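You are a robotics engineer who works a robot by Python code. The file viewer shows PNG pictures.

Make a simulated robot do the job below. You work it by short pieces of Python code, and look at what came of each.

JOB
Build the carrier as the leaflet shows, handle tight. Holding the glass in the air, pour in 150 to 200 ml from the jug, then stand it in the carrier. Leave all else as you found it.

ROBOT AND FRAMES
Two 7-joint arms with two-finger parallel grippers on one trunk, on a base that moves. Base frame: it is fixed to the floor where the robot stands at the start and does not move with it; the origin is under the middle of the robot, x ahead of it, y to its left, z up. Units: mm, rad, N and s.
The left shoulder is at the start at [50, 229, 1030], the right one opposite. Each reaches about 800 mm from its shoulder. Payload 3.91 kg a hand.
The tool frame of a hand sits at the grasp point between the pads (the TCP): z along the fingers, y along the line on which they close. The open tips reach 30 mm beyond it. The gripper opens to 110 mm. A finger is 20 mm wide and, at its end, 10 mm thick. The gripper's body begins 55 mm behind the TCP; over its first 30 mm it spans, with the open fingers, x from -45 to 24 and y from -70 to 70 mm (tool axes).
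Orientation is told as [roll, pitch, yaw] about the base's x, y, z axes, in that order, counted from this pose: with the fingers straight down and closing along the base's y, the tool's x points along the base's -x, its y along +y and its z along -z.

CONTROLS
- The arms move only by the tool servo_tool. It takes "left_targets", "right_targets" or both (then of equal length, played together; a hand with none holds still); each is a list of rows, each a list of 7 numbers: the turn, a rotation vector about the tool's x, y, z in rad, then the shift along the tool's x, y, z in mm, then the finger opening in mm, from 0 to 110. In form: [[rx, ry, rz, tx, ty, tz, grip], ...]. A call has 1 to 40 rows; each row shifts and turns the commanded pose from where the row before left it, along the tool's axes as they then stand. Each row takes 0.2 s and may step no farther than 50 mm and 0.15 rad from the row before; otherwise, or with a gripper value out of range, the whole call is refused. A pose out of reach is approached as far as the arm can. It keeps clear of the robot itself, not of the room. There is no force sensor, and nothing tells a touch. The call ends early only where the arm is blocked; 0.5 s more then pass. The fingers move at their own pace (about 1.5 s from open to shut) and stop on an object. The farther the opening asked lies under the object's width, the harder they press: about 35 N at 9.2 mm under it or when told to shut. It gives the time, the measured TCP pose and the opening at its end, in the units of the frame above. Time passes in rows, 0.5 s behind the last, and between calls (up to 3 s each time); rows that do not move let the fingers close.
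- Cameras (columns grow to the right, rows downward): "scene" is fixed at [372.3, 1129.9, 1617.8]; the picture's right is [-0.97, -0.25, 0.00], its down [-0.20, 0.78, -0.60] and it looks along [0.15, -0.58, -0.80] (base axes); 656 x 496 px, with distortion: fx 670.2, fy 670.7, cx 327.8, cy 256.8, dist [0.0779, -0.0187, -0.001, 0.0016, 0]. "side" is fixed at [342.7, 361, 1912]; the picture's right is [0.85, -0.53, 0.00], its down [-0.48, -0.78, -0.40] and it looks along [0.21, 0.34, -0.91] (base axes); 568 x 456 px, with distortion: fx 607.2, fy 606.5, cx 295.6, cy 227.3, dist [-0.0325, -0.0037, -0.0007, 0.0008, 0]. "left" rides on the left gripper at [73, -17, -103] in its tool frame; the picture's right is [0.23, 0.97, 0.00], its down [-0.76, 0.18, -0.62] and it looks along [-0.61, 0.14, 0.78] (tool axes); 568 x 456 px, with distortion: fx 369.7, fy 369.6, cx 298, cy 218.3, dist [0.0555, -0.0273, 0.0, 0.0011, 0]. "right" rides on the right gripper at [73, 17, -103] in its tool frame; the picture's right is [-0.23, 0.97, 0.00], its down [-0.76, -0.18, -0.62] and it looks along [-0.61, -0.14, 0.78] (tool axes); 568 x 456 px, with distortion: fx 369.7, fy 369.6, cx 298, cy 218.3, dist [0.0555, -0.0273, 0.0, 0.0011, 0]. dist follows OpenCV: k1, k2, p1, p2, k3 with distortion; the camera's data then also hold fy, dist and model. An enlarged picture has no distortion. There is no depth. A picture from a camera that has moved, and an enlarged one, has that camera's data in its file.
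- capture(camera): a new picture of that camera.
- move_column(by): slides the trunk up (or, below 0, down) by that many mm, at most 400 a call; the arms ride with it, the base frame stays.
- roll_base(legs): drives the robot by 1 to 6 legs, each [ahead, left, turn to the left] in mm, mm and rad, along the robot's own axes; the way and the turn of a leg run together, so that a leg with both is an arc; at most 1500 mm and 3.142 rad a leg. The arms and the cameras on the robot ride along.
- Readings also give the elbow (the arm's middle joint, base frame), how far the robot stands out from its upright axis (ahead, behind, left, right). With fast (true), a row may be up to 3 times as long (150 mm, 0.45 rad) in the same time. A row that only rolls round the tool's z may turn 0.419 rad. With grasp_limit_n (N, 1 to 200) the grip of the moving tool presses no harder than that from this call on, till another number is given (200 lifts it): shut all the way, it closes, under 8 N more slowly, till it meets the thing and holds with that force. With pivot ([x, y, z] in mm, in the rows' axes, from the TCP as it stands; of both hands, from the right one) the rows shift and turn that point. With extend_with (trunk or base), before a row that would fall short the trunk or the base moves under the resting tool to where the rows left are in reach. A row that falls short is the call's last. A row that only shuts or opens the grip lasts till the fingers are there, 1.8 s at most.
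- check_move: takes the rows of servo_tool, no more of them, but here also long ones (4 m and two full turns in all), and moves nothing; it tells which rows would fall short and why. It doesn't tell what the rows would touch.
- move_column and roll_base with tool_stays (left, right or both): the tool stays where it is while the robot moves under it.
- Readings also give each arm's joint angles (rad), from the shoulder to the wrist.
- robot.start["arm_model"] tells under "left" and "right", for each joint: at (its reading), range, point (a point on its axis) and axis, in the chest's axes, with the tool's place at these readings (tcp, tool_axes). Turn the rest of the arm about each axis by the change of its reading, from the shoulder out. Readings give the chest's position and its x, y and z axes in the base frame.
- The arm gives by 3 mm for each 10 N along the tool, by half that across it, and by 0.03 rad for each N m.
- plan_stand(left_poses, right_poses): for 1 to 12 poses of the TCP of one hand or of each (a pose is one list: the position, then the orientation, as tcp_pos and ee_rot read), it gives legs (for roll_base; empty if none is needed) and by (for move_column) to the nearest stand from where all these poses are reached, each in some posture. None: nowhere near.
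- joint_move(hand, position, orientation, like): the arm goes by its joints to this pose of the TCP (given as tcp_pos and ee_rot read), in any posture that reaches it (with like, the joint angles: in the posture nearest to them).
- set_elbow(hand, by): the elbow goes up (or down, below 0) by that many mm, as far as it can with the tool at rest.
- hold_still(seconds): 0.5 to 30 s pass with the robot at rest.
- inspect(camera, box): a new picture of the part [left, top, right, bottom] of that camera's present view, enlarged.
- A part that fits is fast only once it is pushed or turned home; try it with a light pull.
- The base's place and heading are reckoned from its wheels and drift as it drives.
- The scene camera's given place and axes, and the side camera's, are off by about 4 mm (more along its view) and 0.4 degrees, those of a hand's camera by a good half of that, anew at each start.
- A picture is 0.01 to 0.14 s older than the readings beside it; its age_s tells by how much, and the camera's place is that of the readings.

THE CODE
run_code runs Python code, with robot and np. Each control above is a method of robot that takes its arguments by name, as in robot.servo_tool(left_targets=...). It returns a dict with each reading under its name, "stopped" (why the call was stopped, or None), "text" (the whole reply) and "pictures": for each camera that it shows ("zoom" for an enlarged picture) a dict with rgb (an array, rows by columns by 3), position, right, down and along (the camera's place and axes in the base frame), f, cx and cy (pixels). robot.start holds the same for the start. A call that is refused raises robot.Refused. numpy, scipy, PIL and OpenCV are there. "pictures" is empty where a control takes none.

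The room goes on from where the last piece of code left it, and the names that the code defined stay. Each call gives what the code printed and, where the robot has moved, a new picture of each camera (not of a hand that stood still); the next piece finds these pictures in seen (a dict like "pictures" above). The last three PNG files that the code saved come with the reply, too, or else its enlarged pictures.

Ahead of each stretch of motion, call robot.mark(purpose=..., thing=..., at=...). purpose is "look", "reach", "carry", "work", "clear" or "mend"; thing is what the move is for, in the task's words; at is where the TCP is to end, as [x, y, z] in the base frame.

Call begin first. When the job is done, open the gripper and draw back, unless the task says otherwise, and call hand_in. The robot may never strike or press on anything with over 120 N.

Request:
begin()

```text
The code runs in /workdir/runs/start0.
clock: 0.0
left_tcp_pos: [336.7, 407.9, 1058.5]
left_ee_rot: [-0.002, 0.001, 0.0]
left_grip_width: 109.9
left_joint angles: [0.103, 2.11, 0.222, 1.838, 2.183, -1.714, 0.347]
left_elbow: [52.3, 492.1, 1194.2]
right_tcp_pos: [351.0, 16.6, 1097.3]
right_ee_rot: [-0.001, 0.0, 0.001]
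right_grip_width: 110.0
right_joint angles: [1.993, 0.148, -1.216, 1.536, -1.131, 1.969, -1.587]
right_elbow: [329.4, -256.9, 1160.1]
trunk travel left (down, up): [-250.0, 253.0]
robot x, y, heading: [-0.6, 0.2, 0.002]
stands out: [404.0, 295.0, 564.0, 319.0]
chest position: [0.3, -0.5, 1029.4]
chest axes: [[1.0, 0.0, 0.0], [0.0, 1.0, 0.0], [0.0, 0.0, 1.0]]
at 0 s; pictures: scene, right, left, side
```

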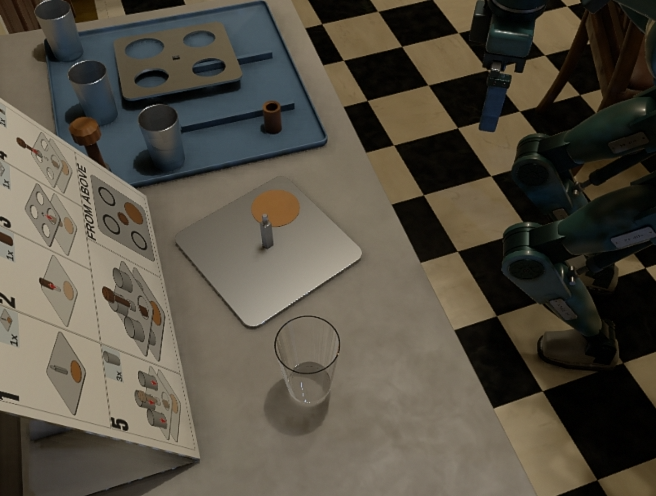

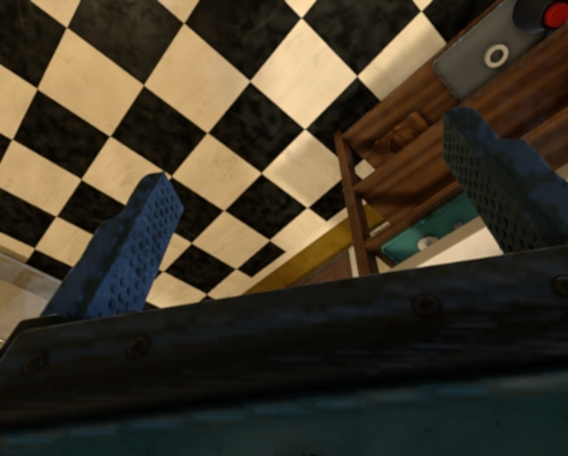

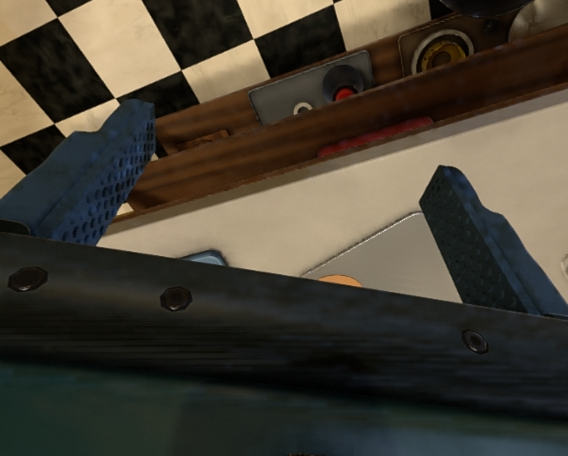

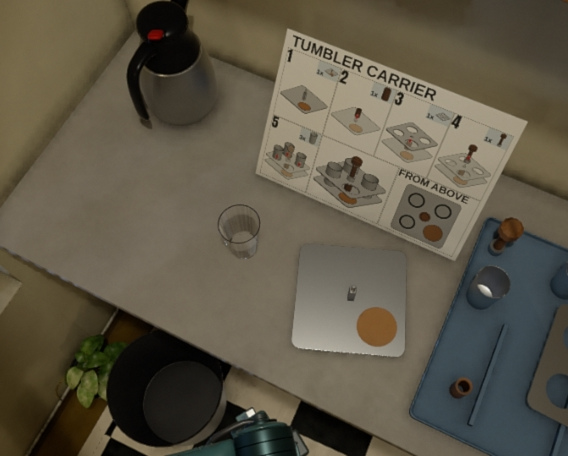

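```python
import numpy as np, cv2, json
from PIL import Image
print(robot.start.keys())
print({k:v for k,v in robot.start.items() if k not in ('pictures','text')})
for k,p in robot.start['pictures'].items():
    print(k, {kk:vv for kk,vv in p.items() if kk!='rgb'})
r=robot.inspect(camera='side', box=[250,20,535,265])
print(r['text']); print(r['pictures']['zoom']['rgb'].shape)
```

```text
dict_keys(['stopped', 'text', 'clock', 'left_tcp_pos', 'left_ee_rot', 'left_grip_width', 'left_joint angles', 'left_elbow', 'right_tcp_pos', 'right_ee_rot', 'right_grip_width', 'right_joint angles', 'right_elbow', 'trunk travel left (down, up)', 'robot x, y, heading', 'stands out', 'chest position', 'chest axes', 'pictures', 'arm_model'])
{'stopped': None, 'clock': 0.0, 'left_tcp_pos': [336.7, 407.9, 1058.5], 'left_ee_rot': [-0.002, 0.001, 0.0], 'left_grip_width': 109.9, 'left_joint angles': [0.103, 2.11, 0.222, 1.838, 2.183, -1.714, 0.347], 'left_elbow': [52.3, 492.1, 1194.2], 'right_tcp_pos': [351.0, 16.6, 1097.3], 'right_ee_rot': [-0.001, 0.0, 0.001], 'right_grip_width': 110.0, 'right_joint angles': [1.993, 0.148, -1.216, 1.536, -1.131, 1.969, -1.587], 'right_elbow': [329.4, -256.9, 1160.1], 'trunk travel left (down, up)': [-250.0, 253.0], 'robot x, y, heading': [-0.6, 0.2, 0.002], 'stands out': [404.0, 295.0, 564.0, 319.0], 'chest position': [0.3, -0.5, 1029.4], 'chest axes': [[1.0, 0.0, 0.0], [0.0, 1.0, 0.0], [0.0, 0.0, 1.0]], 'arm_model': {'left': {'at': [0.10245, 2.1101, 0.22235, 1.83801, 2.18271, -1.71356, 0.3468], 'range': [[-1.15192, 2.96706], [-0.40143, 2.56563], [-2.56563, 2.56563], [0.03491, 2.51327], [-2.86234, 2.86234], [-2.00713, 2.00713], [-3.00197, 3.00197]], 'point': [[50.0, 164.6, 0.0], [50.0, 229.0, 0.0], [45.1, 308.8, 47.5], [52.7, 492.7, 164.1], [146.1, 476.5, 189.2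], [336.1, 408.0, 218.4], [336.1, 408.0, 163.4]], 'axis': [[0.0, -1.0, 0.0], [0.9948, 0.0, 0.1023], [0.0525, -0.8581, -0.5109], [0.305, 0.5009, -0.81], [-0.9311, 0.3357, -0.1429], [-0.3392, -0.9407, -0.0003], [-0.0007, -0.0001, 1.0]], 'slides': [False, False, False, False, False, False, False], 'tcp': [336.2, 408.0, 28.4], 'tool_axes': [[-1.0, -0.0007, -0.0007], [-0.0007, 1.0, 0.0001], [0.0007, 0.0001, -1.0]]}, 'right': {'at': [1.99386, 0.14748, -1.2158, 1.53519, -1.13045, 1.96821, -1.58616], 'range': [[-1.15192, 2.96706], [-0.40143, 2.56563], [-2.56563, 2.56563], [0.03491, 2.51327], [-2.86234, 2.86234], [-2.00713, 2.00713], [-3.00197, 3.00197]], 'point': [[50.0, -164.6, 0.0], [50.0, -229.0, 0.0], [133.9, -242.7, 37.8], [329.3, -256.0, 133.4], [348.7, -171.2, 178.5], [351.8, 16.9, 257.6], [351.8, 16.9, 202.6]], 'axis': [[0.0, -1.0, 0.0], [0.4106, 0.0, -0.9118], [0.9019, -0.147, 0.4061], [-0.4316, -0.3439, 0.834], [0.0151, 0.9216, 0.3879], [-0.9999, 0.0162, 0.0004], [-0.0004, 0.0008, -1.0]], 'slides': [False, False, False, False, False, False, False], 'tcp': [351.8, 17.0, 67.6], 'tool_axes': [[-1.0, 0.0008, 0.0004], [0.0008, 1.0, 0.0008], [-0.0004, 0.0008, -1.0]]}}}
scene {'position': array([ 372.3, 1129.9, 1617.8]), 'right': array([-0.9687, -0.2482,  0.    ]), 'down': array([-0.1992,  0.7776, -0.5963]), 'along': array([ 0.148 , -0.5777, -0.8027]), 'f': 670.2, 'cx': 327.8, 'cy': 256.8, 'fy': 670.7, 'dist': array([ 0.0779, -0.0187, -0.001 ,  0.0016,  0.    ]), 'model': 'radial', 'age_s': 0.045}
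right {'position': array([ 279.2,   32.3, 1200.3]), 'right': array([2.288e-01, 9.735e-01, 7.000e-04]), 'down': array([ 0.7614, -0.1794,  0.623 ]), 'along': array([ 0.6066, -0.1419, -0.7822]), 'f': 369.7, 'cx': 298.0, 'cy': 218.3, 'fy': 369.6, 'dist': array([ 0.0555, -0.0273,  0.    ,  0.0011,  0.    ]), 'model': 'radial', 'age_s': 0.043}
left {'position': array([ 262.5,  390.5, 1160.5]), 'right': array([-2.268e-01,  9.740e-01, -8.000e-04]), 'down': array([0.7613, 0.1778, 0.6236]), 'along': array([ 0.6075,  0.1409, -0.7817]), 'f': 369.7, 'cx': 298.0, 'cy': 218.3, 'fy': 369.6, 'dist': array([ 0.0555, -0.0273,  0.    ,  0.0011,  0.    ]), 'model': 'radial', 'age_s': 0.028}
side {'position': array([ 342.7,  361. , 1912. ]), 'right': array([ 0.8481, -0.5299,  0.    ]), 'down': array([-0.4847, -0.7758, -0.404 ]), 'along': array([ 0.2141,  0.3426, -0.9147]), 'f': 607.2, 'cx': 295.6, 'cy': 227.3, 'fy': 606.5, 'dist': array([-0.0325, -0.0037, -0.0007,  0.0008,  0.    ]), 'model': 'radial', 'age_s': 0.024}
1.83 times; it has an f, cx and cy of its own
(453, 568, 3)
at 0 s; pictures: 002_zoom.png
```

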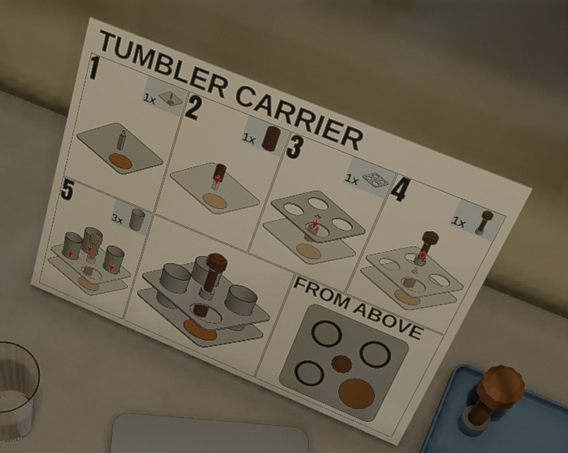

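```python
def zoom(cam, box, name=None):
    r=robot.inspect(camera=cam, box=box)
    p=r['pictures']['zoom']
    if name: Image.fromarray(p['rgb']).save(name)
    return p
a=zoom('side',[275,45,385,140],'a.png')
b=zoom('side',[380,85,510,195],'b.png')
c=zoom('side',[255,110,390,220],'c.png')
```

```text
at 0 s; pictures: a.png, b.png, c.png
```

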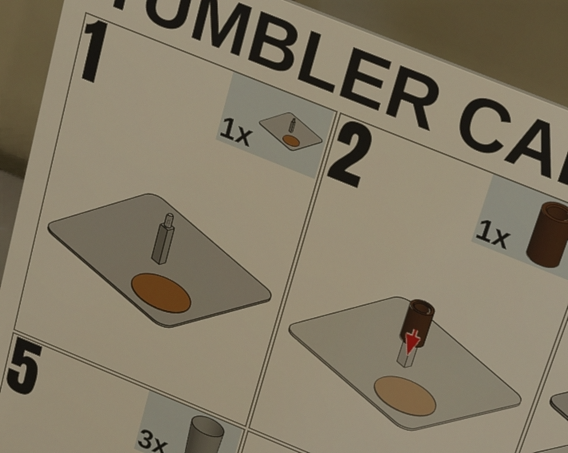

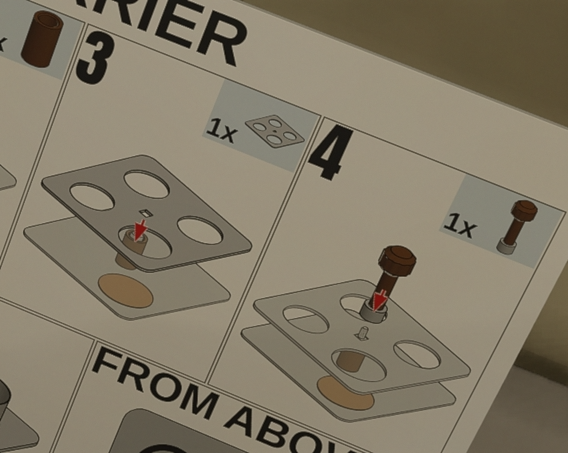

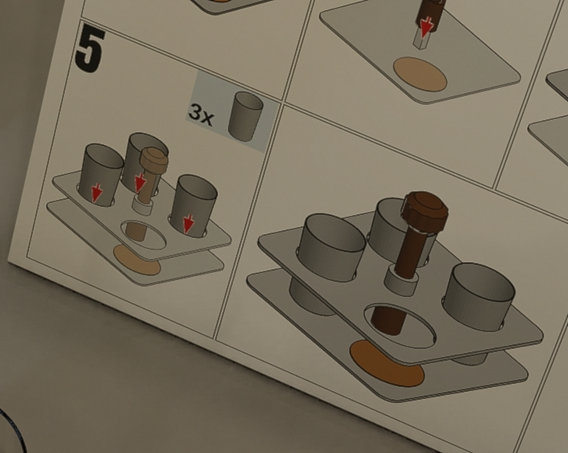

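```python
a=zoom('side',[380,160,480,255],'a.png')
b=zoom('side',[430,125,500,195],'b.png')
c=zoom('side',[375,100,450,175],'c.png')
```

```text
at 0 s; pictures: a.png, b.png, c.png
```

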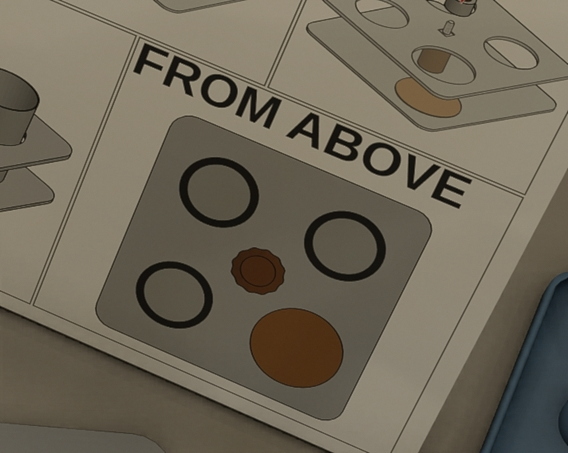

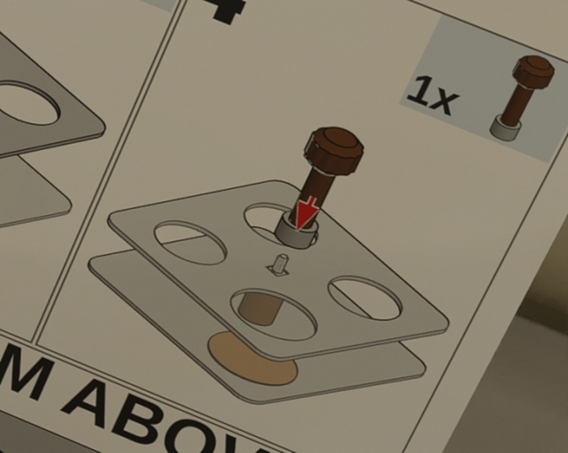

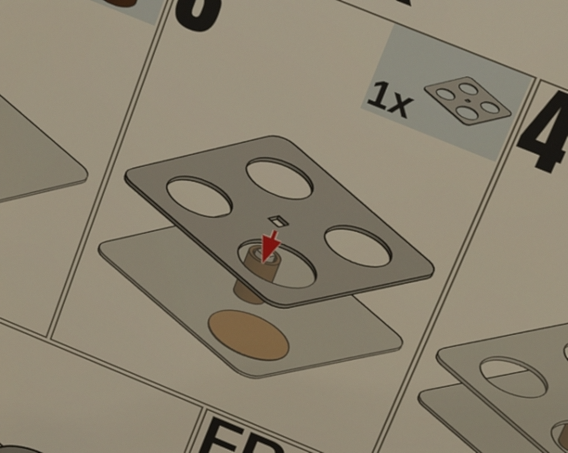

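```python
a=zoom('scene',[20,0,340,200],'a.png')
b=zoom('scene',[160,160,380,340],'b.png')
c=zoom('side',[400,200,568,456],'c.png')
```

```text
at 0 s; pictures: a.png, b.png, c.png
```

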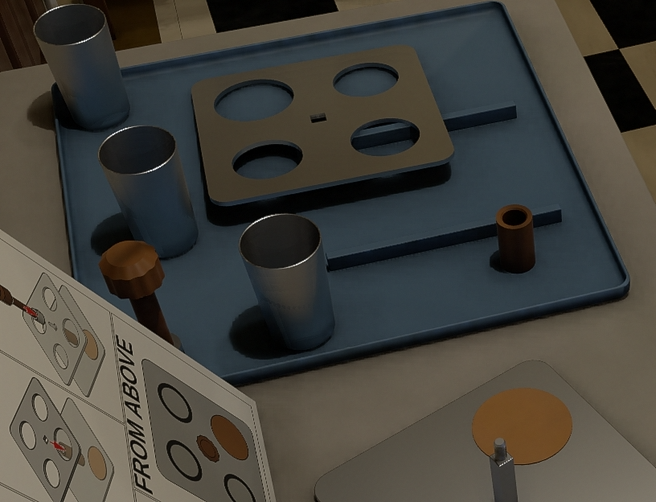

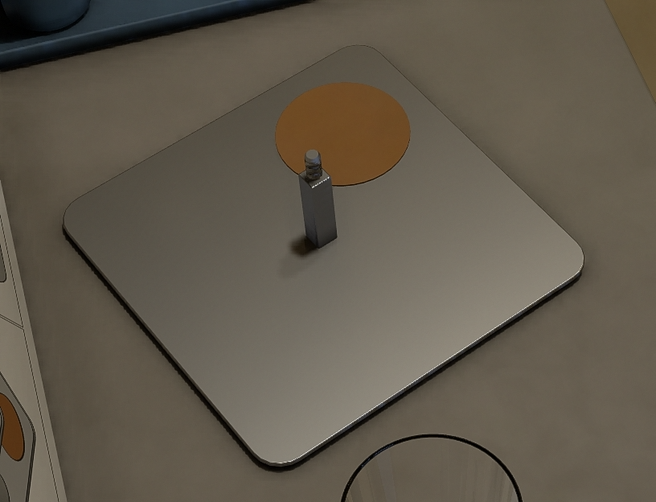

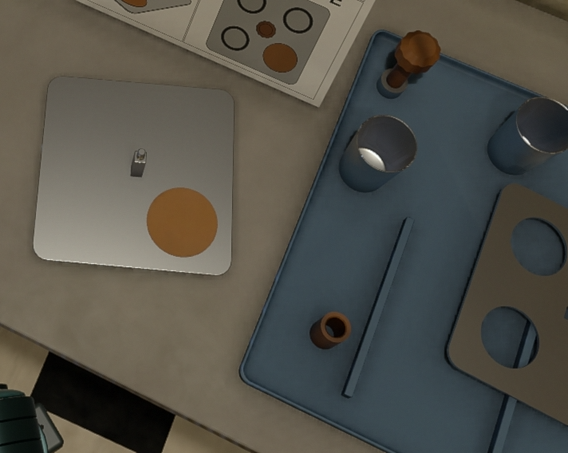

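```python
def zsave(cam, box, name, gain=1.6):
    p=zoom(cam,box)
    im=np.clip(255*(p['rgb']/255.0*gain)**0.9,0,255).astype(np.uint8)
    Image.fromarray(im).save(name)
    return p
Z={}
Z['post_sc']=zsave('scene',[235,195,300,260],'a.png')
Z['plate_sc']=zsave('scene',[105,10,255,115],'b.png')
Z['jug_si']=zsave('side',[105,0,235,135],'c.png',2.2)
for k,p in Z.items(): print(k,{kk:vv for kk,vv in p.items() if kk!='rgb'},p['rgb'].shape)
```

```text
post_sc {'position': array([ 372.3, 1129.9, 1617.8]), 'right': array([-0.9687, -0.2482,  0.    ]), 'down': array([-0.1992,  0.7776, -0.5963]), 'along': array([ 0.148 , -0.5777, -0.8027]), 'f': 5181.4, 'cx': 793.7, 'cy': 477.0, 'age_s': 0.045} (502, 656, 3)
plate_sc {'position': array([ 372.3, 1129.9, 1617.8]), 'right': array([-0.9687, -0.2482,  0.    ]), 'down': array([-0.1992,  0.7776, -0.5963]), 'along': array([ 0.148 , -0.5777, -0.8027]), 'f': 2961.2, 'cx': 974.6, 'cy': 1098.8, 'age_s': 0.045} (502, 656, 3)
jug_si {'position': array([ 342.7,  361. , 1912. ]), 'right': array([ 0.8481, -0.5299,  0.    ]), 'down': array([-0.4847, -0.7758, -0.404 ]), 'along': array([ 0.2141,  0.3426, -0.9147]), 'f': 2009.7, 'cx': 702.5, 'cy': 759.0, 'age_s': 0.024} (453, 568, 3)
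at 0 s; pictures: a.png, b.png, c.png
```

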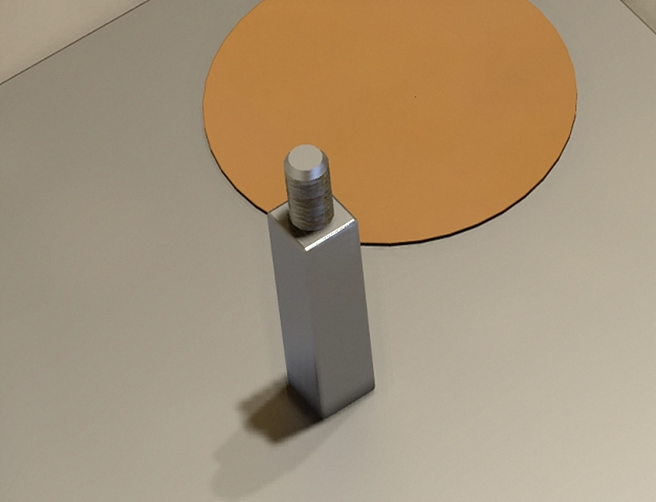

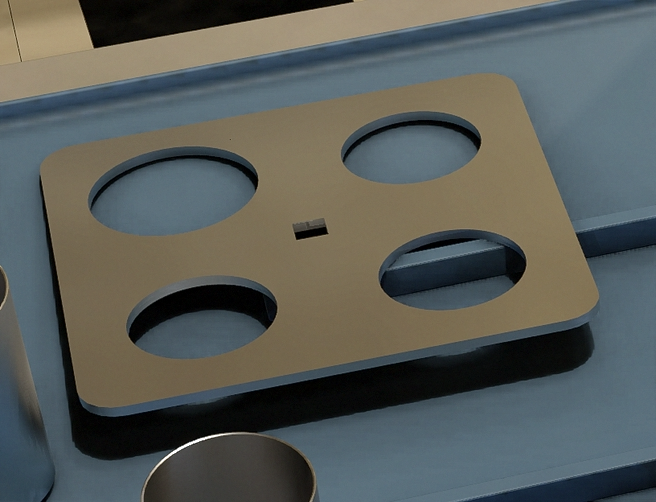

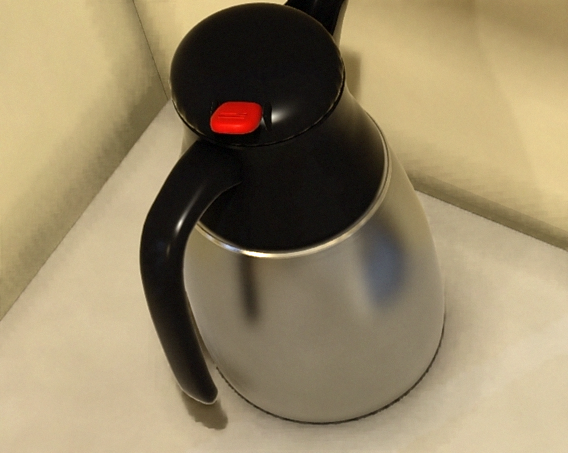

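```python
from scipy.spatial.transform import Rotation as Rot
from scipy.optimize import least_squares
np.set_printoptions(precision=2,suppress=True,linewidth=160)
def camR(p):
    R=np.array([p['right'],p['down'],p['along']],float)
    U,S,Vt=np.linalg.svd(R); return U@Vt
def ray(p,uv):
    u,v=uv
    fy=p.get('fy',p['f'])
    if 'dist' in p and p['dist'] is not None:
        K=np.array([[p['f'],0,p['cx']],[0,fy,p['cy']],[0,0,1]])
        x,y=cv2.undistortPoints(np.array([[[u,v]]],float),K,np.array(p['dist'],float))[0,0]
    else:
        x,y=(u-p['cx'])/p['f'],(v-p['cy'])/fy
    d=camR(p).T@np.array([x,y,1.]); return np.array(p['position'],float),d/np.linalg.norm(d)
def proj(p,X):
    X=np.atleast_2d(np.array(X,float)); c=(X-np.array(p['position']))@camR(p).T
    x=c[:,0]/c[:,2]; y=c[:,1]/c[:,2]
    if 'dist' in p and p['dist'] is not None:
        k1,k2,p1,p2,k3=p['dist']; r2=x*x+y*y; s=1+k1*r2+k2*r2*r2+k3*r2**3
        x,y=x*s+2*p1*x*y+p2*(r2+2*x*x), y*s+p1*(r2+2*y*y)+2*p2*x*y
    return np.stack([p['f']*x+p['cx'],p.get('fy',p['f'])*y+p['cy']],1)
def onz(p,uv,z):
    o,d=ray(p,uv); return o+d*(z-o[2])/d[2]
def tri(*obs):
    A=np.zeros((3,3));b=np.zeros(3);rs=[]
    for p,uv in obs:
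        o,d=ray(p,uv);M=np.eye(3)-np.outer(d,d);A+=M;b+=M@o;rs.append((o,M))
    X=np.linalg.solve(A,b)
    return X,[round(float(np.linalg.norm(M@(X-o))),2) for o,M in rs]
Z['post_si']=zsave('side',[320,265,385,325],'a.png')
Z['base_si']=zsave('side',[275,230,425,365],'b.png')
Z['base_sc']=zsave('scene',[165,165,375,335],'c.png')
```

```text
at 0 s; pictures: a.png, b.png, c.png
```

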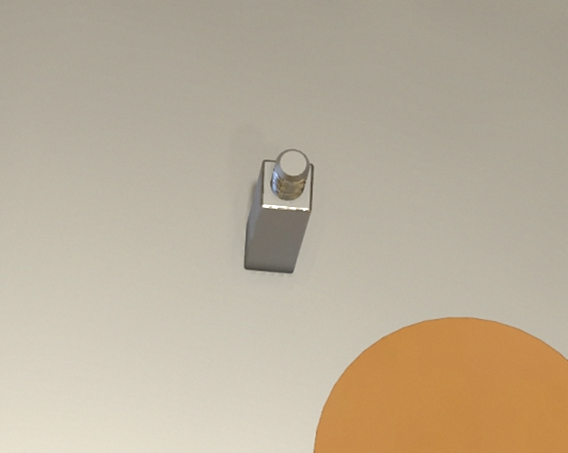

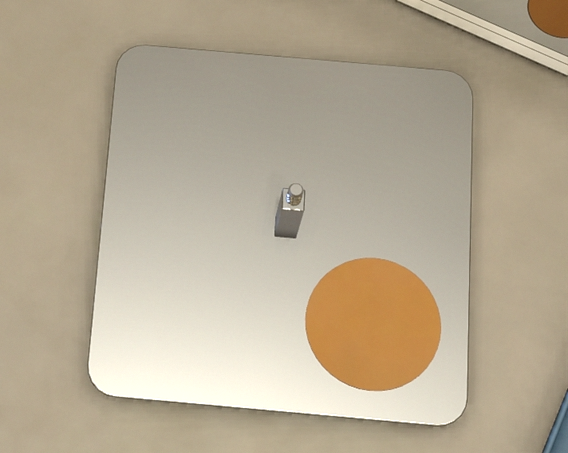

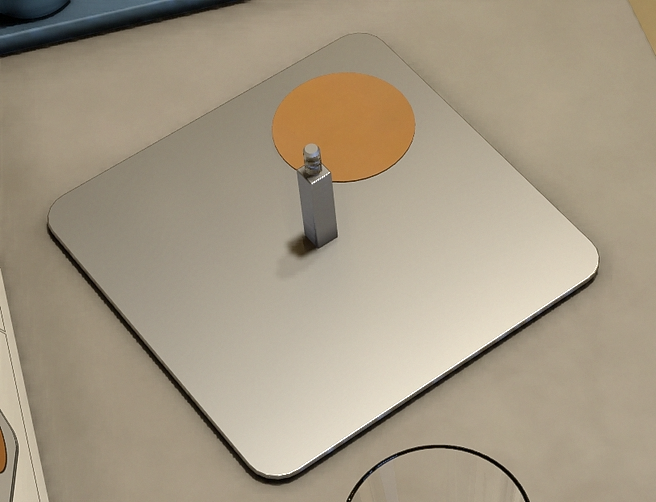

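```python
print('post top',tri((Z['post_sc'],(306,158)),(Z['post_si'],(293,162))))
print('cork',tri((Z['base_sc'],(343.5,127)),(Z['base_si'],(373,324))))
Z['sl_sc']=zsave('scene',[240,85,305,145],'a.png',2)
Z['sl_si']=zsave('side',[425,355,495,415],'b.png',2)
Z['gl_sc']=zsave('scene',[240,300,375,445],'c.png',2)
```

```text
post top (array([599.69, 584.73, 924.28]), [0.26, 0.26])
cork (array([609.36, 515.95, 859.14]), [0.61, 0.61])
at 0 s; pictures: a.png, b.png, c.png
```

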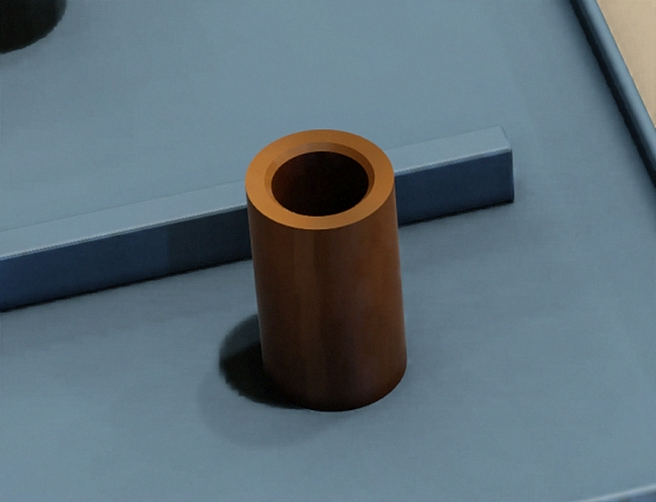

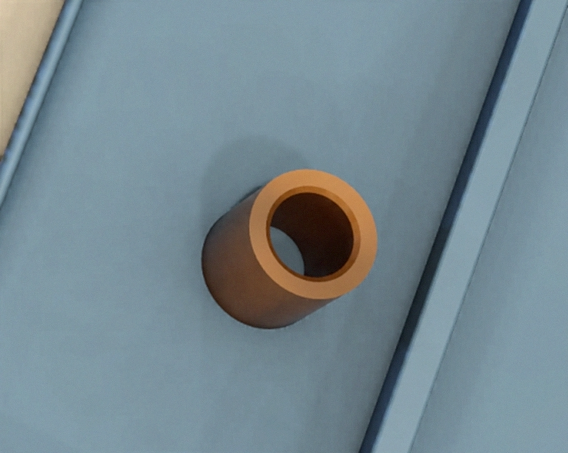

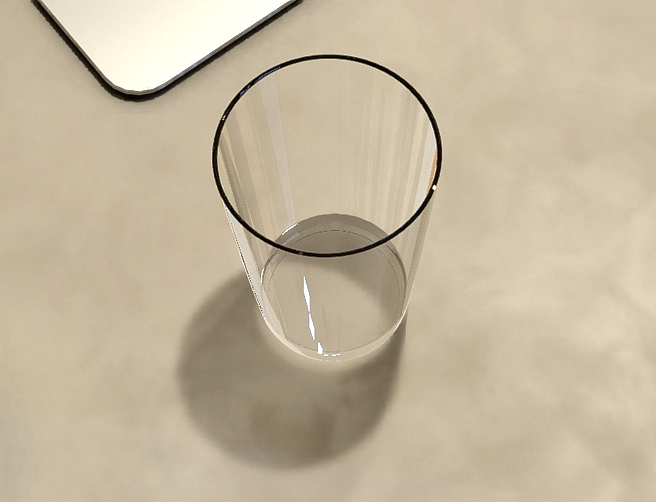

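```python
Z['h_sc']=zsave('scene',[45,105,130,180],'a.png',2)
Z['h_si']=zsave('side',[470,205,540,270],'b.png',2)
Z['gl_si']=zsave('side',[200,195,280,270],'c.png',2)
```

```text
at 0 s; pictures: a.png, b.png, c.png
```

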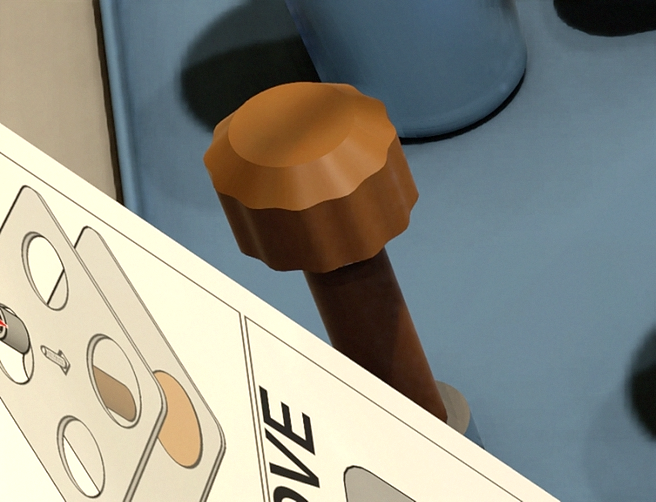

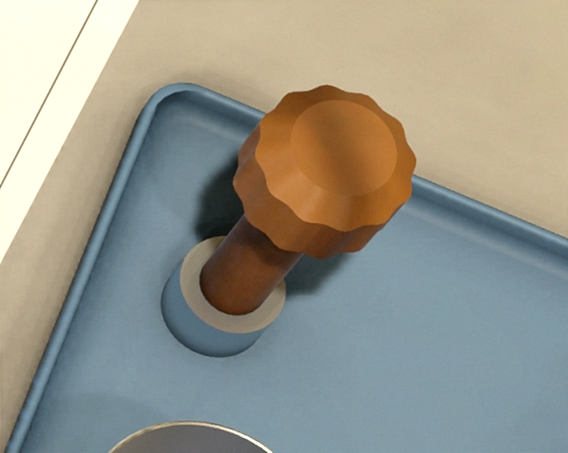

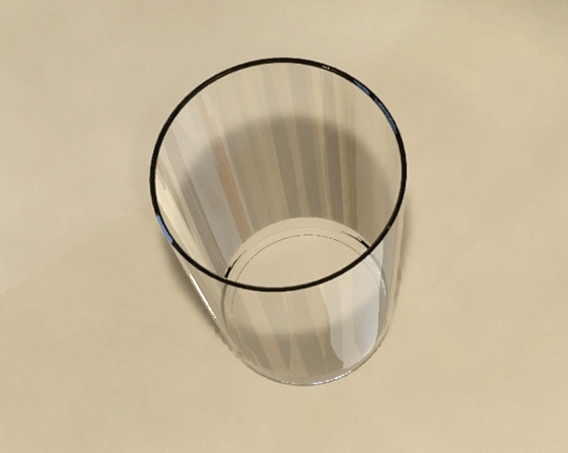

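```python
def fitcirc(obs,z0=900,zfix=None):
    # obs: list of (pic,[pts])
    P=np.array([onz(p,uv,z0 if zfix is None else zfix) for p,pts in obs for uv in pts])
    c=P.mean(0); r=np.linalg.norm(P[:,:2]-c[:2],axis=1).mean()
    def f(x):
        z=x[2] if zfix is None else zfix
        return [np.linalg.norm(onz(p,uv,z)[:2]-x[:2])-x[3] for p,pts in obs for uv in pts]+[0 if zfix is None else x[2]-zfix]
    s=least_squares(f,[c[0],c[1],c[2],r]); return s.x, float(np.sqrt(np.mean(s.fun**2)))
print('sleeve top',fitcirc([(Z['sl_sc'],[(246,180),(395,177),(320,129),(321,229)]),(Z['sl_si'],[(250,232),(377,238),(312,169),(316,299)])]))
print('sleeve hole',fitcirc([(Z['sl_sc'],[(264,180),(376,179),(320,141),(321,216)]),(Z['sl_si'],[(266,232),(360,238),(312,185),(316,282)])]))
print('sleeve bot',fitcirc([(Z['sl_sc'],[(262,372),(407,362),(335,411),(290,402),(385,398)]),(Z['sl_si'],[(202,260),(268,328),(222,308),(215,224),(300,320)])],860))
print('handle top',fitcirc([(Z['h_sc'],[(228,131),(355,115),(297,83),(285,166)]),(Z['h_si'],[(291,145),(397,152),(342,100),(346,196)])],950))
print('handle knob',fitcirc([(Z['h_sc'],[(204,160),(396,123),(252,208),(300,210),(347,196),(383,165)]),(Z['h_si'],[(255,153),(416,160),(326,85),(345,231),(303,221),(385,221),(271,192),(410,193)])],950))
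print('handle collar top',fitcirc([(Z['h_sc'],[(470,410),(458,391),(443,383)]),(Z['h_si'],[(180,280),(285,295),(235,333),(200,246),(200,320),(270,320)])],880))
print('glass rim',fitcirc([(Z['gl_sc'],[(213,160),(442,152),(330,55),(325,257)]),(Z['gl_si'],[(150,180),(407,170),(285,58),(278,291)])],980))
print('glass bot',fitcirc([(Z['gl_sc'],[(258,292),(410,287),(335,214),(333,362)]),(Z['gl_si'],[(219,305),(393,303),(305,218),(305,385)])],860))
Z['t1_sc']=zsave('scene',[110,85,215,185],'a.png',2)
Z['t_si']=zsave('side',[455,245,568,340],'b.png',2)
Z['t23_sc']=zsave('scene',[10,0,170,135],'c.png',2)
```

```text
sleeve top (array([662.36, 352.06, 904.76,  13.99]), 0.7569028713447832)
sleeve hole (array([662.34, 352.2 , 904.97,  10.47]), 0.799608128469407)
sleeve bot (array([663.19, 352.08, 859.39,  14.66]), 0.5792724637141264)
handle top (array([883.55, 519.85, 964.93,  13.04]), 1.0388365117377234)
handle knob (array([883.22, 519.96, 959.06,  19.84]), 1.0374798388285325)
handle collar top (array([883.02, 519.8 , 873.63,  13.65]), 0.6284503893476874)
glass rim (array([486.89, 776.89, 955.51,  36.82]), 0.35725196037222867)
glass bot (array([487.06, 776.67, 858.71,  27.72]), 0.7797668632450173)
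at 0 s; pictures: a.png, b.png, c.png
```

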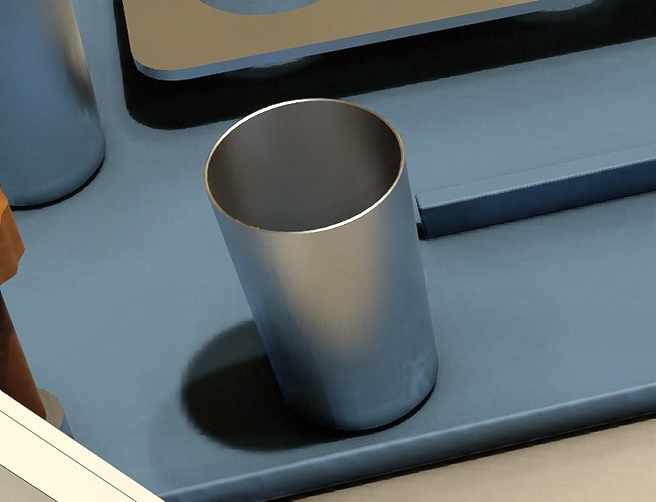

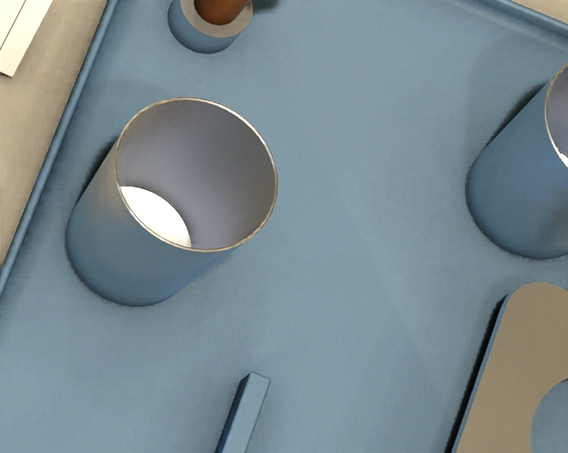

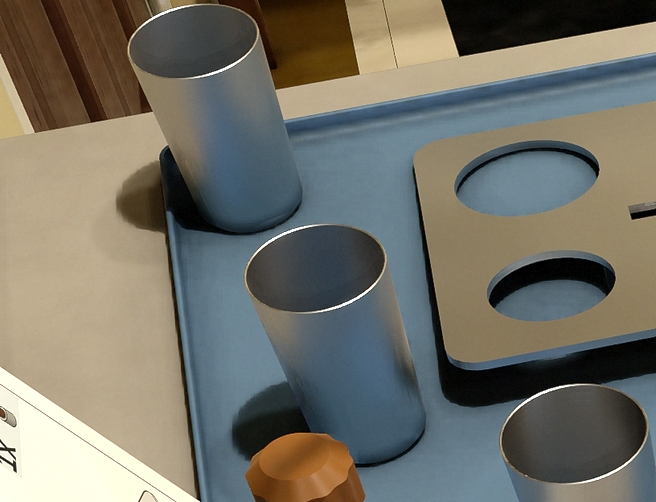

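```python
print('t1 rim',fitcirc([(Z['t1_sc'],[(204,172),(405,158),(315,99),(295,233)]),(Z['t_si'],[(115,165),(278,184),(186,97),(207,251)])],940))
print('t1 bot',fitcirc([(Z['t1_sc'],[(437,365),(355,431),(415,410),(305,418)]),(Z['t_si'],[(66,238),(135,306),(85,285),(175,292)])],860))
def ortho(p,z,x0,x1,y0,y1,s=1.0,gain=1.8,grid=100):
    # picture with +x up, +y left
    H=int((x1-x0)*s);W=int((y1-y0)*s)
    xs=x1-(np.arange(H)+.5)/s; ys=y1-(np.arange(W)+.5)/s
    X,Y=np.meshgrid(xs,ys,indexing='ij')
    uv=proj(p,np.stack([X.ravel(),Y.ravel(),np.full(X.size,z)],1)).reshape(H,W,2).astype(np.float32)
    im=cv2.remap(p['rgb'],uv[...,0],uv[...,1],cv2.INTER_CUBIC)
    im=np.clip(im*gain,0,255).astype(np.uint8).copy()
    if grid:
        for x in range(int(np.ceil(x0/grid))*grid,int(x1)+1,grid):
            r=int(round((x1-x)*s-.5)); cv2.line(im,(0,r),(W,r),(0,255,0),1); cv2.putText(im,str(x),(2,r-2),0,0.4,(255,255,0),1)
        for y in range(int(np.ceil(y0/grid))*grid,int(y1)+1,grid):
            c=int(round((y1-y)*s-.5)); cv2.line(im,(c,0),(c,H),(0,255,0),1); cv2.putText(im,str(y),(c+2,12),0,0.4,(255,255,0),1)
    return im
S0=robot.start['pictures']
Image.fromarray(ortho(S0['side'],856,50,1200,-50,1400,0.7)).save('a.png')
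Image.fromarray(ortho(S0['scene'],856,50,1200,-50,1400,0.7)).save('b.png')
```

```text
t1 rim (array([799.07, 462.54, 945.48,  28.83]), 0.7807384892427802)
t1 bot (array([798.96, 462.69, 859.5 ,  24.17]), 0.7521702007781683)
at 0 s; pictures: a.png, b.png
```

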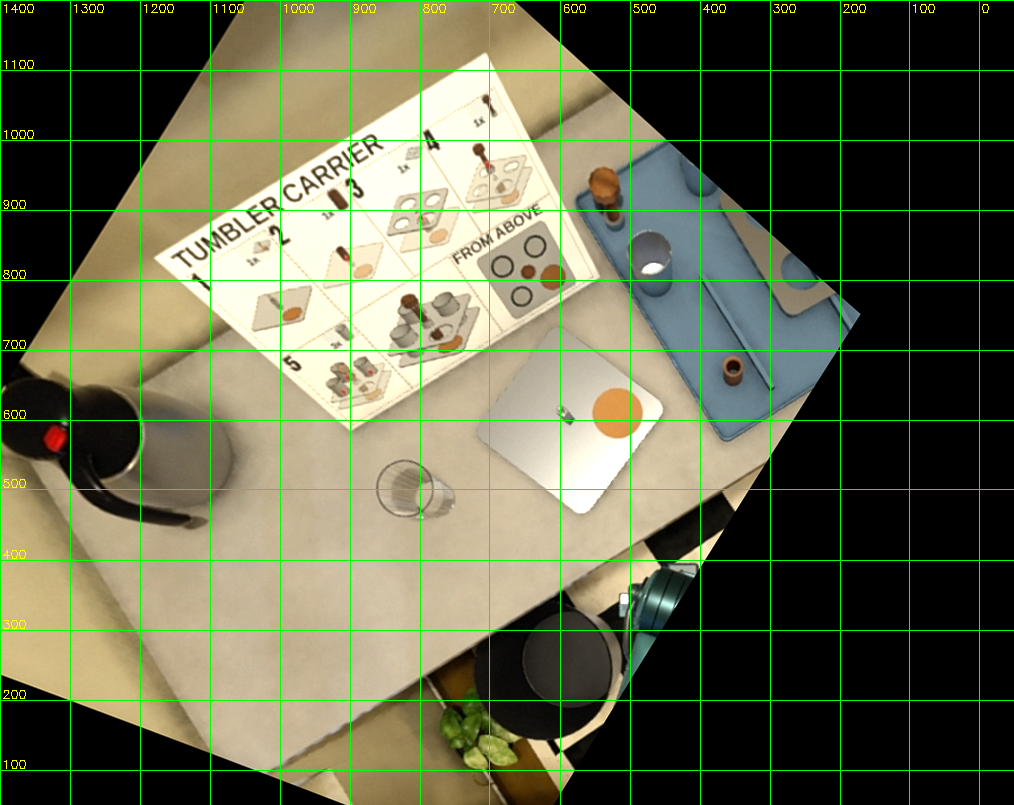

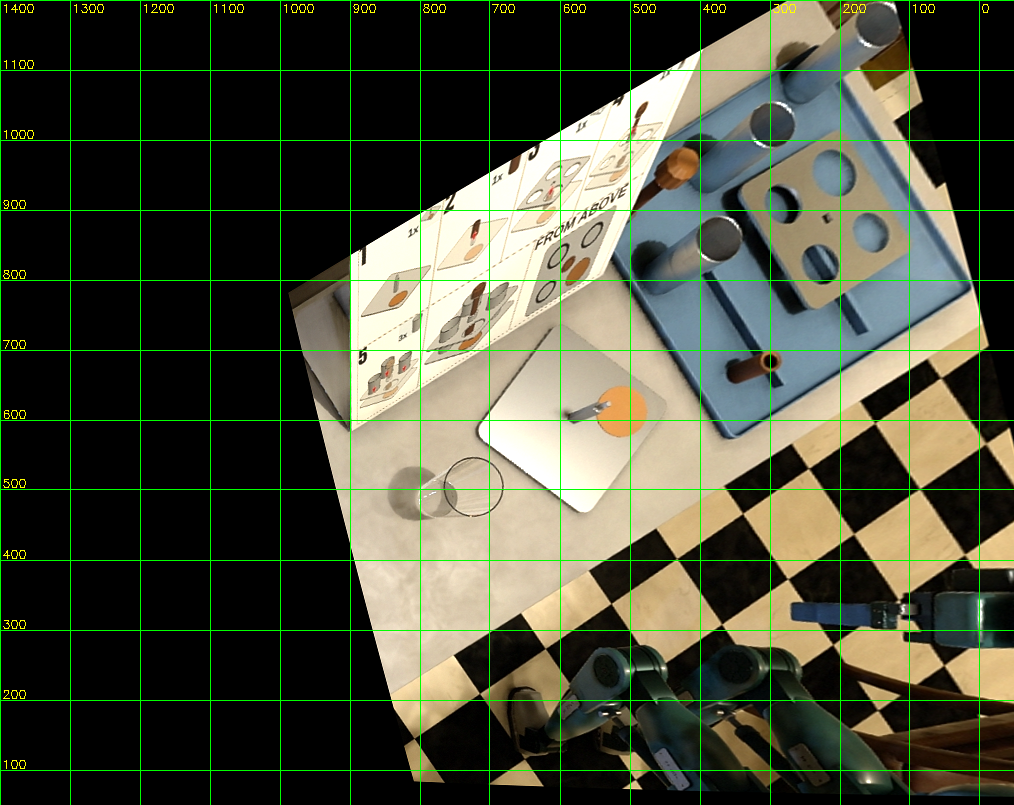

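```python
Z['plate_si']=zsave('side',[490,295,568,456],'a.png',2)
Z['legs_sc']=zsave('scene',[440,90,656,400],'b.png',3)
Z['grip_sc']=zsave('scene',[440,0,580,140],'c.png',3.5)
```

```text
at 0 s; pictures: a.png, b.png, c.png
```

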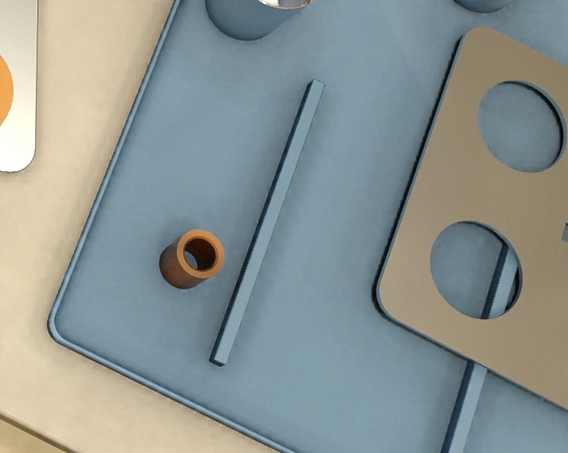

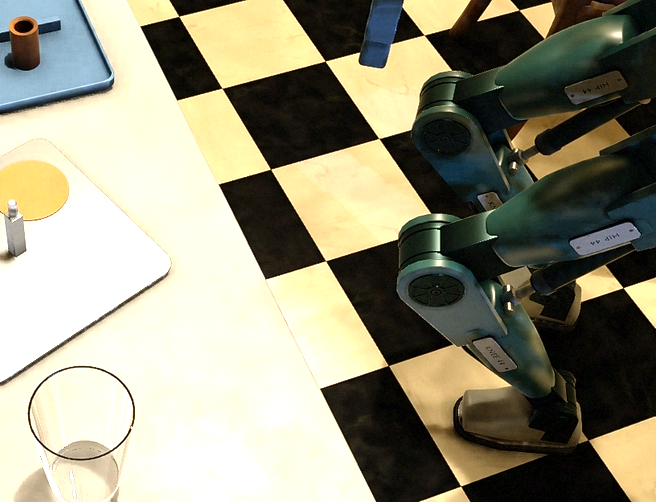

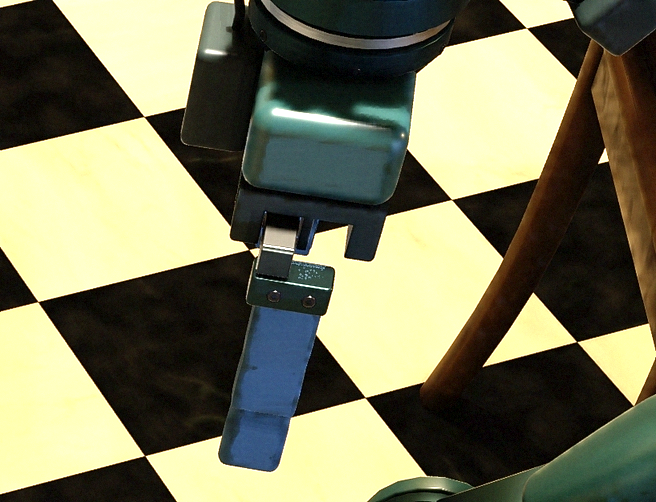

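```python
from skimage import measure
```

```text
Traceback (most recent call last):
  File "code12", line 2, in <module>
    from skimage import measure
ModuleNotFoundError: No module named 'skimage'
at 0 s; pictures: none, as the robot has not moved
```

```python
Z['plate_si2']=zoom('side',[505,295,568,435])
def tanmask(p):
    im=cv2.GaussianBlur(p['rgb'].astype(np.float32),(0,0),0.8)
    return ((im[...,0]-im[...,2]>8)&(im[...,0]>30)).astype(np.uint8)
CT={}
for k,n in (('plate_sc','a.png'),('plate_si2','b.png')):
    p=Z[k]; m=tanmask(p)
    m=cv2.morphologyEx(m,cv2.MORPH_OPEN,np.ones((3,3),np.uint8))
    nl,lab,st,ce=cv2.connectedComponentsWithStats(m)
    j=1+np.argmax(st[1:,4]); m=(lab==j).astype(np.uint8)
    cs,h=cv2.findContours(m,cv2.RETR_CCOMP,cv2.CHAIN_APPROX_NONE)
    cs=[c[:,0,:] for c in cs if len(c)>30]; CT[k]=cs
    im=np.clip(p['rgb']*2.0,0,255).astype(np.uint8).copy()
    for i,c in enumerate(cs):
        im[c[:,1],c[:,0]]=(255,0,0); cv2.putText(im,str(i),tuple(int(v) for v in c.mean(0)),0,0.6,(0,255,0),1)
    Image.fromarray(im).save(n); print(k,[(len(c),c.mean(0)) for c in cs])
```

```text
plate_sc [(1442, array([306.54, 240.49])), (346, array([201.42, 316.86])), (338, array([451.55, 269.29])), (87, array([309.95, 229.75])), (387, array([172.69, 190.67])), (318, array([410.47, 147.13]))]
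plate_si2 [(1274, array([489.91, 228.44])), (316, array([461.94, 309.99]))]
at 0 s; pictures: a.png, b.png
```

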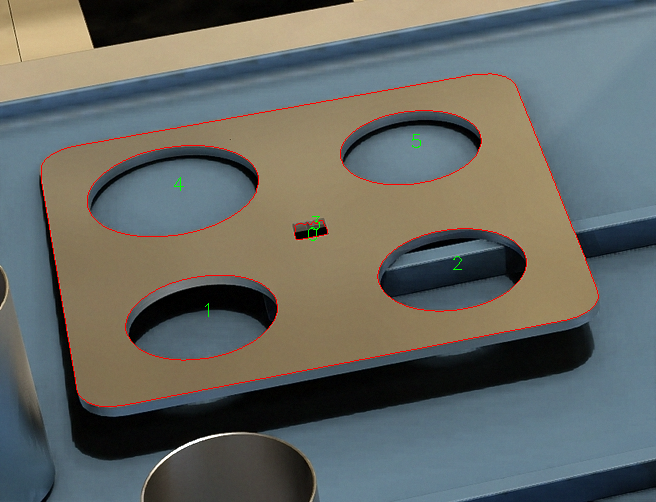

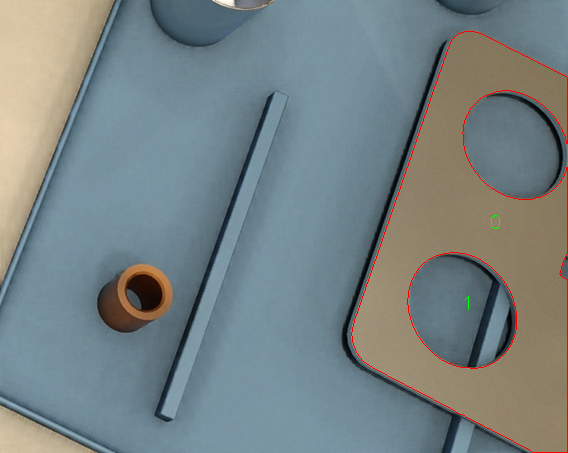

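```python
def rays(p,uv):
    uv=np.asarray(uv,float); fy=p.get('fy',p['f'])
    if 'dist' in p and p['dist'] is not None:
        K=np.array([[p['f'],0,p['cx']],[0,fy,p['cy']],[0,0,1]])
        xy=cv2.undistortPoints(uv[:,None,:],K,np.array(p['dist'],float))[:,0]
    else: xy=np.stack([(uv[:,0]-p['cx'])/p['f'],(uv[:,1]-p['cy'])/fy],1)
    d=np.c_[xy,np.ones(len(xy))]@camR(p); return np.array(p['position'],float),d/np.linalg.norm(d,axis=1)[:,None]
def onplane(p,uv,C,R):
    o,d=rays(p,uv); n=R[:,2]; t=((C-o)@n)/(d@n); return ((o+d*t[:,None]-C)@R)[:,:2]
def sdbox(q,a,rc):
    d=np.abs(q)-(a-rc); return np.linalg.norm(np.maximum(d,0),axis=1)+np.minimum(d.max(1),0)-rc
def plate_sd(q,a,rc,h,rs,hl,rl):
    # large hole at (+,-)
    ds=[sdbox(q,a,rc)]
    for c,r in (((h,h),rs),((-h,h),rs),((-h,-h),rs),((hl,-hl),rl)):
        ds.append(r-np.linalg.norm(q-np.array(c),axis=1))
    return np.max(ds,axis=0)
def clean(p,cs):
    P=np.vstack(cs).astype(float); H,W=p['rgb'].shape[:2]
    return P[(P[:,0]>2)&(P[:,0]<W-3)&(P[:,1]>2)&(P[:,1]<H-3)]
obs=[(Z['plate_sc'],clean(Z['plate_sc'],[c for i,c in enumerate(CT['plate_sc']) if i!=3])),(Z['plate_si2'],clean(Z['plate_si2'],CT['plate_si2']))]
def f(x):
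    R=Rot.from_euler('xyz',x[3:6]).as_matrix()
    return np.concatenate([plate_sd(onplane(p,P,x[:3],R),*x[6:]) for p,P in obs])
s=least_squares(f,[878,235,875,0.08,0,0.55,92,14,45,29,45,35],loss='soft_l1',f_scale=0.3)
print(s.x,np.degrees(s.x[3:6]),np.median(np.abs(s.fun)))
PL=s.x.copy()
Rpl=Rot.from_euler('xyz',PL[3:6]).as_matrix(); print(Rpl)
print('sq hole',onplane(Z['plate_sc'],[(292.5,222.5),(324,217.5),(328.5,233.5),(297,239.5)],PL[:3],Rpl))
# post geometry
print('post sq top corners')
for a,b in [((267,214),(313,164)),((306,251),(262,160)),((357,220),(262,207))]:
    print(tri((Z['post_sc'],a),(Z['post_si'],b)))
print('post bottom corners', tri((Z['post_sc'],(375,390)),(Z['post_si'],(244.5,268))))
print('stud top',fitcirc([(Z['post_sc'],[(289,158),(323,157),(306,145),(306,171)]),(Z['post_si'],[(280,163),(307,163),(293,149.5),(293,176)])],924))
```

```text
[873.71 241.6  875.25   0.11  -0.     0.55  99.88  16.29  49.21  29.5   49.36  35.07] [ 6.41 -0.13 31.65] 0.41912121481415454
[[ 0.85 -0.52  0.06]
 [ 0.52  0.85 -0.1 ]
 [ 0.    0.11  0.99]]
sq hole [[ 6.35 -7.08]
 [-6.26 -6.45]
 [-6.12  6.26]
 [ 6.5   6.36]]
post sq top corners
(array([607.81, 585.69, 907.55]), [0.39, 0.39])
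(array([598.28, 592.57, 908.23]), [0.45, 0.45])
(array([591.91, 583.27, 907.85]), [0.33, 0.33])
post bottom corners (array([591.85, 583.66, 859.01]), [0.24, 0.24])
stud top (array([599.72, 584.55, 924.13,   3.05]), 0.19943259808068844)
at 0 s; pictures: none, as the robot has not moved
```

```python
p=Z['legs_sc']
print('toe',onz(p,(453,425),10),'heel',onz(p,(582,440),10))
o,d=ray(p,(399,280))
for y in (90,120,150,180): print('knee front',o+d*(y-o[1])/d[1])
print('jug bottom',fitcirc([(Z['jug_si'],[(445,320),(430,368),(380,412),(320,424),(260,408),(225,380)])],zfix=856))
for z in (980,1000,1020,1040): print('jug ring',fitcirc([(Z['jug_si'],[(197,225),(230,250),(280,256),(330,243),(370,214),(389,170),(380,130)])],zfix=z))
for z in (1040,1060,1080,1100): print('jug lid',fitcirc([(Z['jug_si'],[(171,80),(190,125),(250,147),(310,128),(344,75),(325,28),(270,3),(200,22)])],zfix=z))
# leaflet corners
print('leaf BL',tri((S0['side'],(256,174)),(S0['scene'],(200,459))))
for uv in [(456,260)]: print('leaf BR',onz(S0['side'],uv,857))
# counter edge
E=np.array([onz(S0['side'],uv,855) for uv in [(0,247),(150,326),(300,405),(395,455)]]+[onz(S0['scene'],uv,855) for uv in [(300,20),(365,155),(430,285),(530,488)]]);print(E)
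th=0.55; U=np.array([np.cos(th),np.sin(th),0]);V=np.array([-np.sin(th),np.cos(th),0])
print(E@U,E@V)
for poses in ([[662,352,895,0,0,0.55],[600,585,950,0,0,0.55],[883,520,955,0,0,0.55],[1085,245,950,0,0,0.55]],[[662,352,895,0,0,0.55],[600,585,950,0,0,0.55],[883,520,955,0,0,0.55],[874,242,890,0,0,0.55]]):
    try: print(robot.plan_stand(right_poses=poses)['text'])
    except Exception as e: print(e)
```

```text
toe [ 46.25 144.78  10.  ] heel [-160.89  120.36   10.  ]
knee front [199.12  90.   293.27]
knee front [204.12 120.   331.48]
knee front [209.11 150.   369.69]
knee front [214.11 180.   407.9 ]
jug bottom (array([ 548.01, 1137.26,  856.  ,   73.71]), 0.5516094628294369)
jug ring (array([ 552.45, 1157.65,  980.  ,   61.74]), 0.5451533653032585)
jug ring (array([ 547.95, 1140.55, 1000.  ,   60.41]), 0.5334547952323576)
jug ring (array([ 543.45, 1123.46, 1020.  ,   59.09]), 0.5217562251614586)
jug ring (array([ 538.94, 1106.36, 1040.  ,   57.76]), 0.5100576550905709)
jug lid (array([ 557.42, 1174.47, 1040.  ,   50.06]), 1.4375099662671735)
jug lid (array([ 552.49, 1155.82, 1060.  ,   48.91]), 1.4045395541967785)
jug lid (array([ 547.57, 1137.16, 1080.  ,   47.76]), 1.371569142126487)
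jug lid (array([ 542.64, 1118.5 , 1100.  ,   46.62]), 1.3385987300561188)
leaf BL (array([584.76, 897.46, 852.8 ]), [0.5, 0.5])
leaf BR [807.14 541.72 857.  ]
[[  93.7  1018.66  855.  ]
 [ 268.13  731.12  855.  ]
 [ 422.16  474.23  855.  ]
 [ 511.56  323.73  855.  ]
 [ 702.93   52.81  855.  ]
 [ 505.67  370.66  855.  ]
 [ 365.21  592.84  855.  ]
 [ 215.08  836.11  855.  ]]
[612.32 610.73 607.77 605.33 626.87 624.83 621.22 620.38] [ 819.46  483.15  183.64    8.6  -322.39   51.69  314.52  600.38]
legs: [[375.0, 75.0, 0.0], [0.0, 0.0, 1.571]]
by: 100.0
legs: [[300.0, 300.0, 0.0], [0.0, 0.0, 1.047]]
by: 200.0
at 0 s; pictures: scene, side
```

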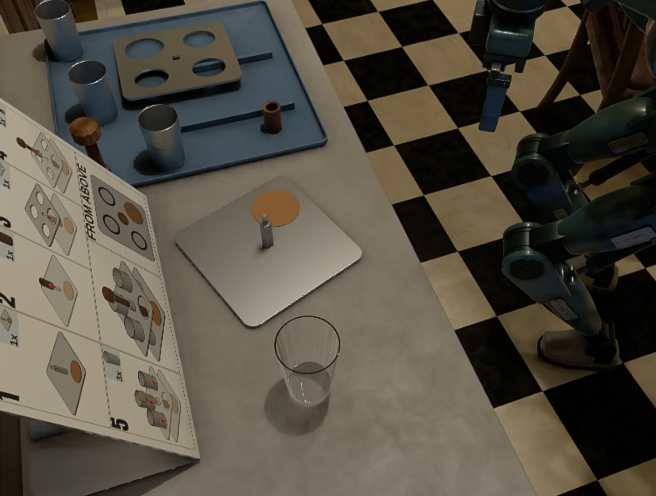

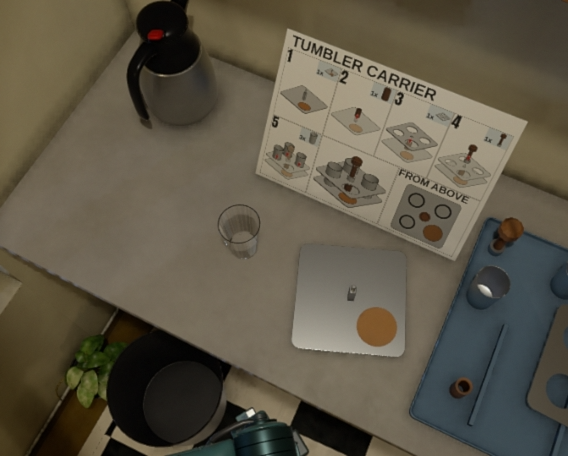

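```python
Z['bin_si']=zsave('side',[0,240,340,456],'a.png',2.5)
Z['under_l']=zsave('left',[0,0,568,300],'b.png',2)
Z['under_r']=zsave('right',[200,0,568,300],'c.png',2)
```

```text
at 0 s; pictures: a.png, b.png, c.png
```

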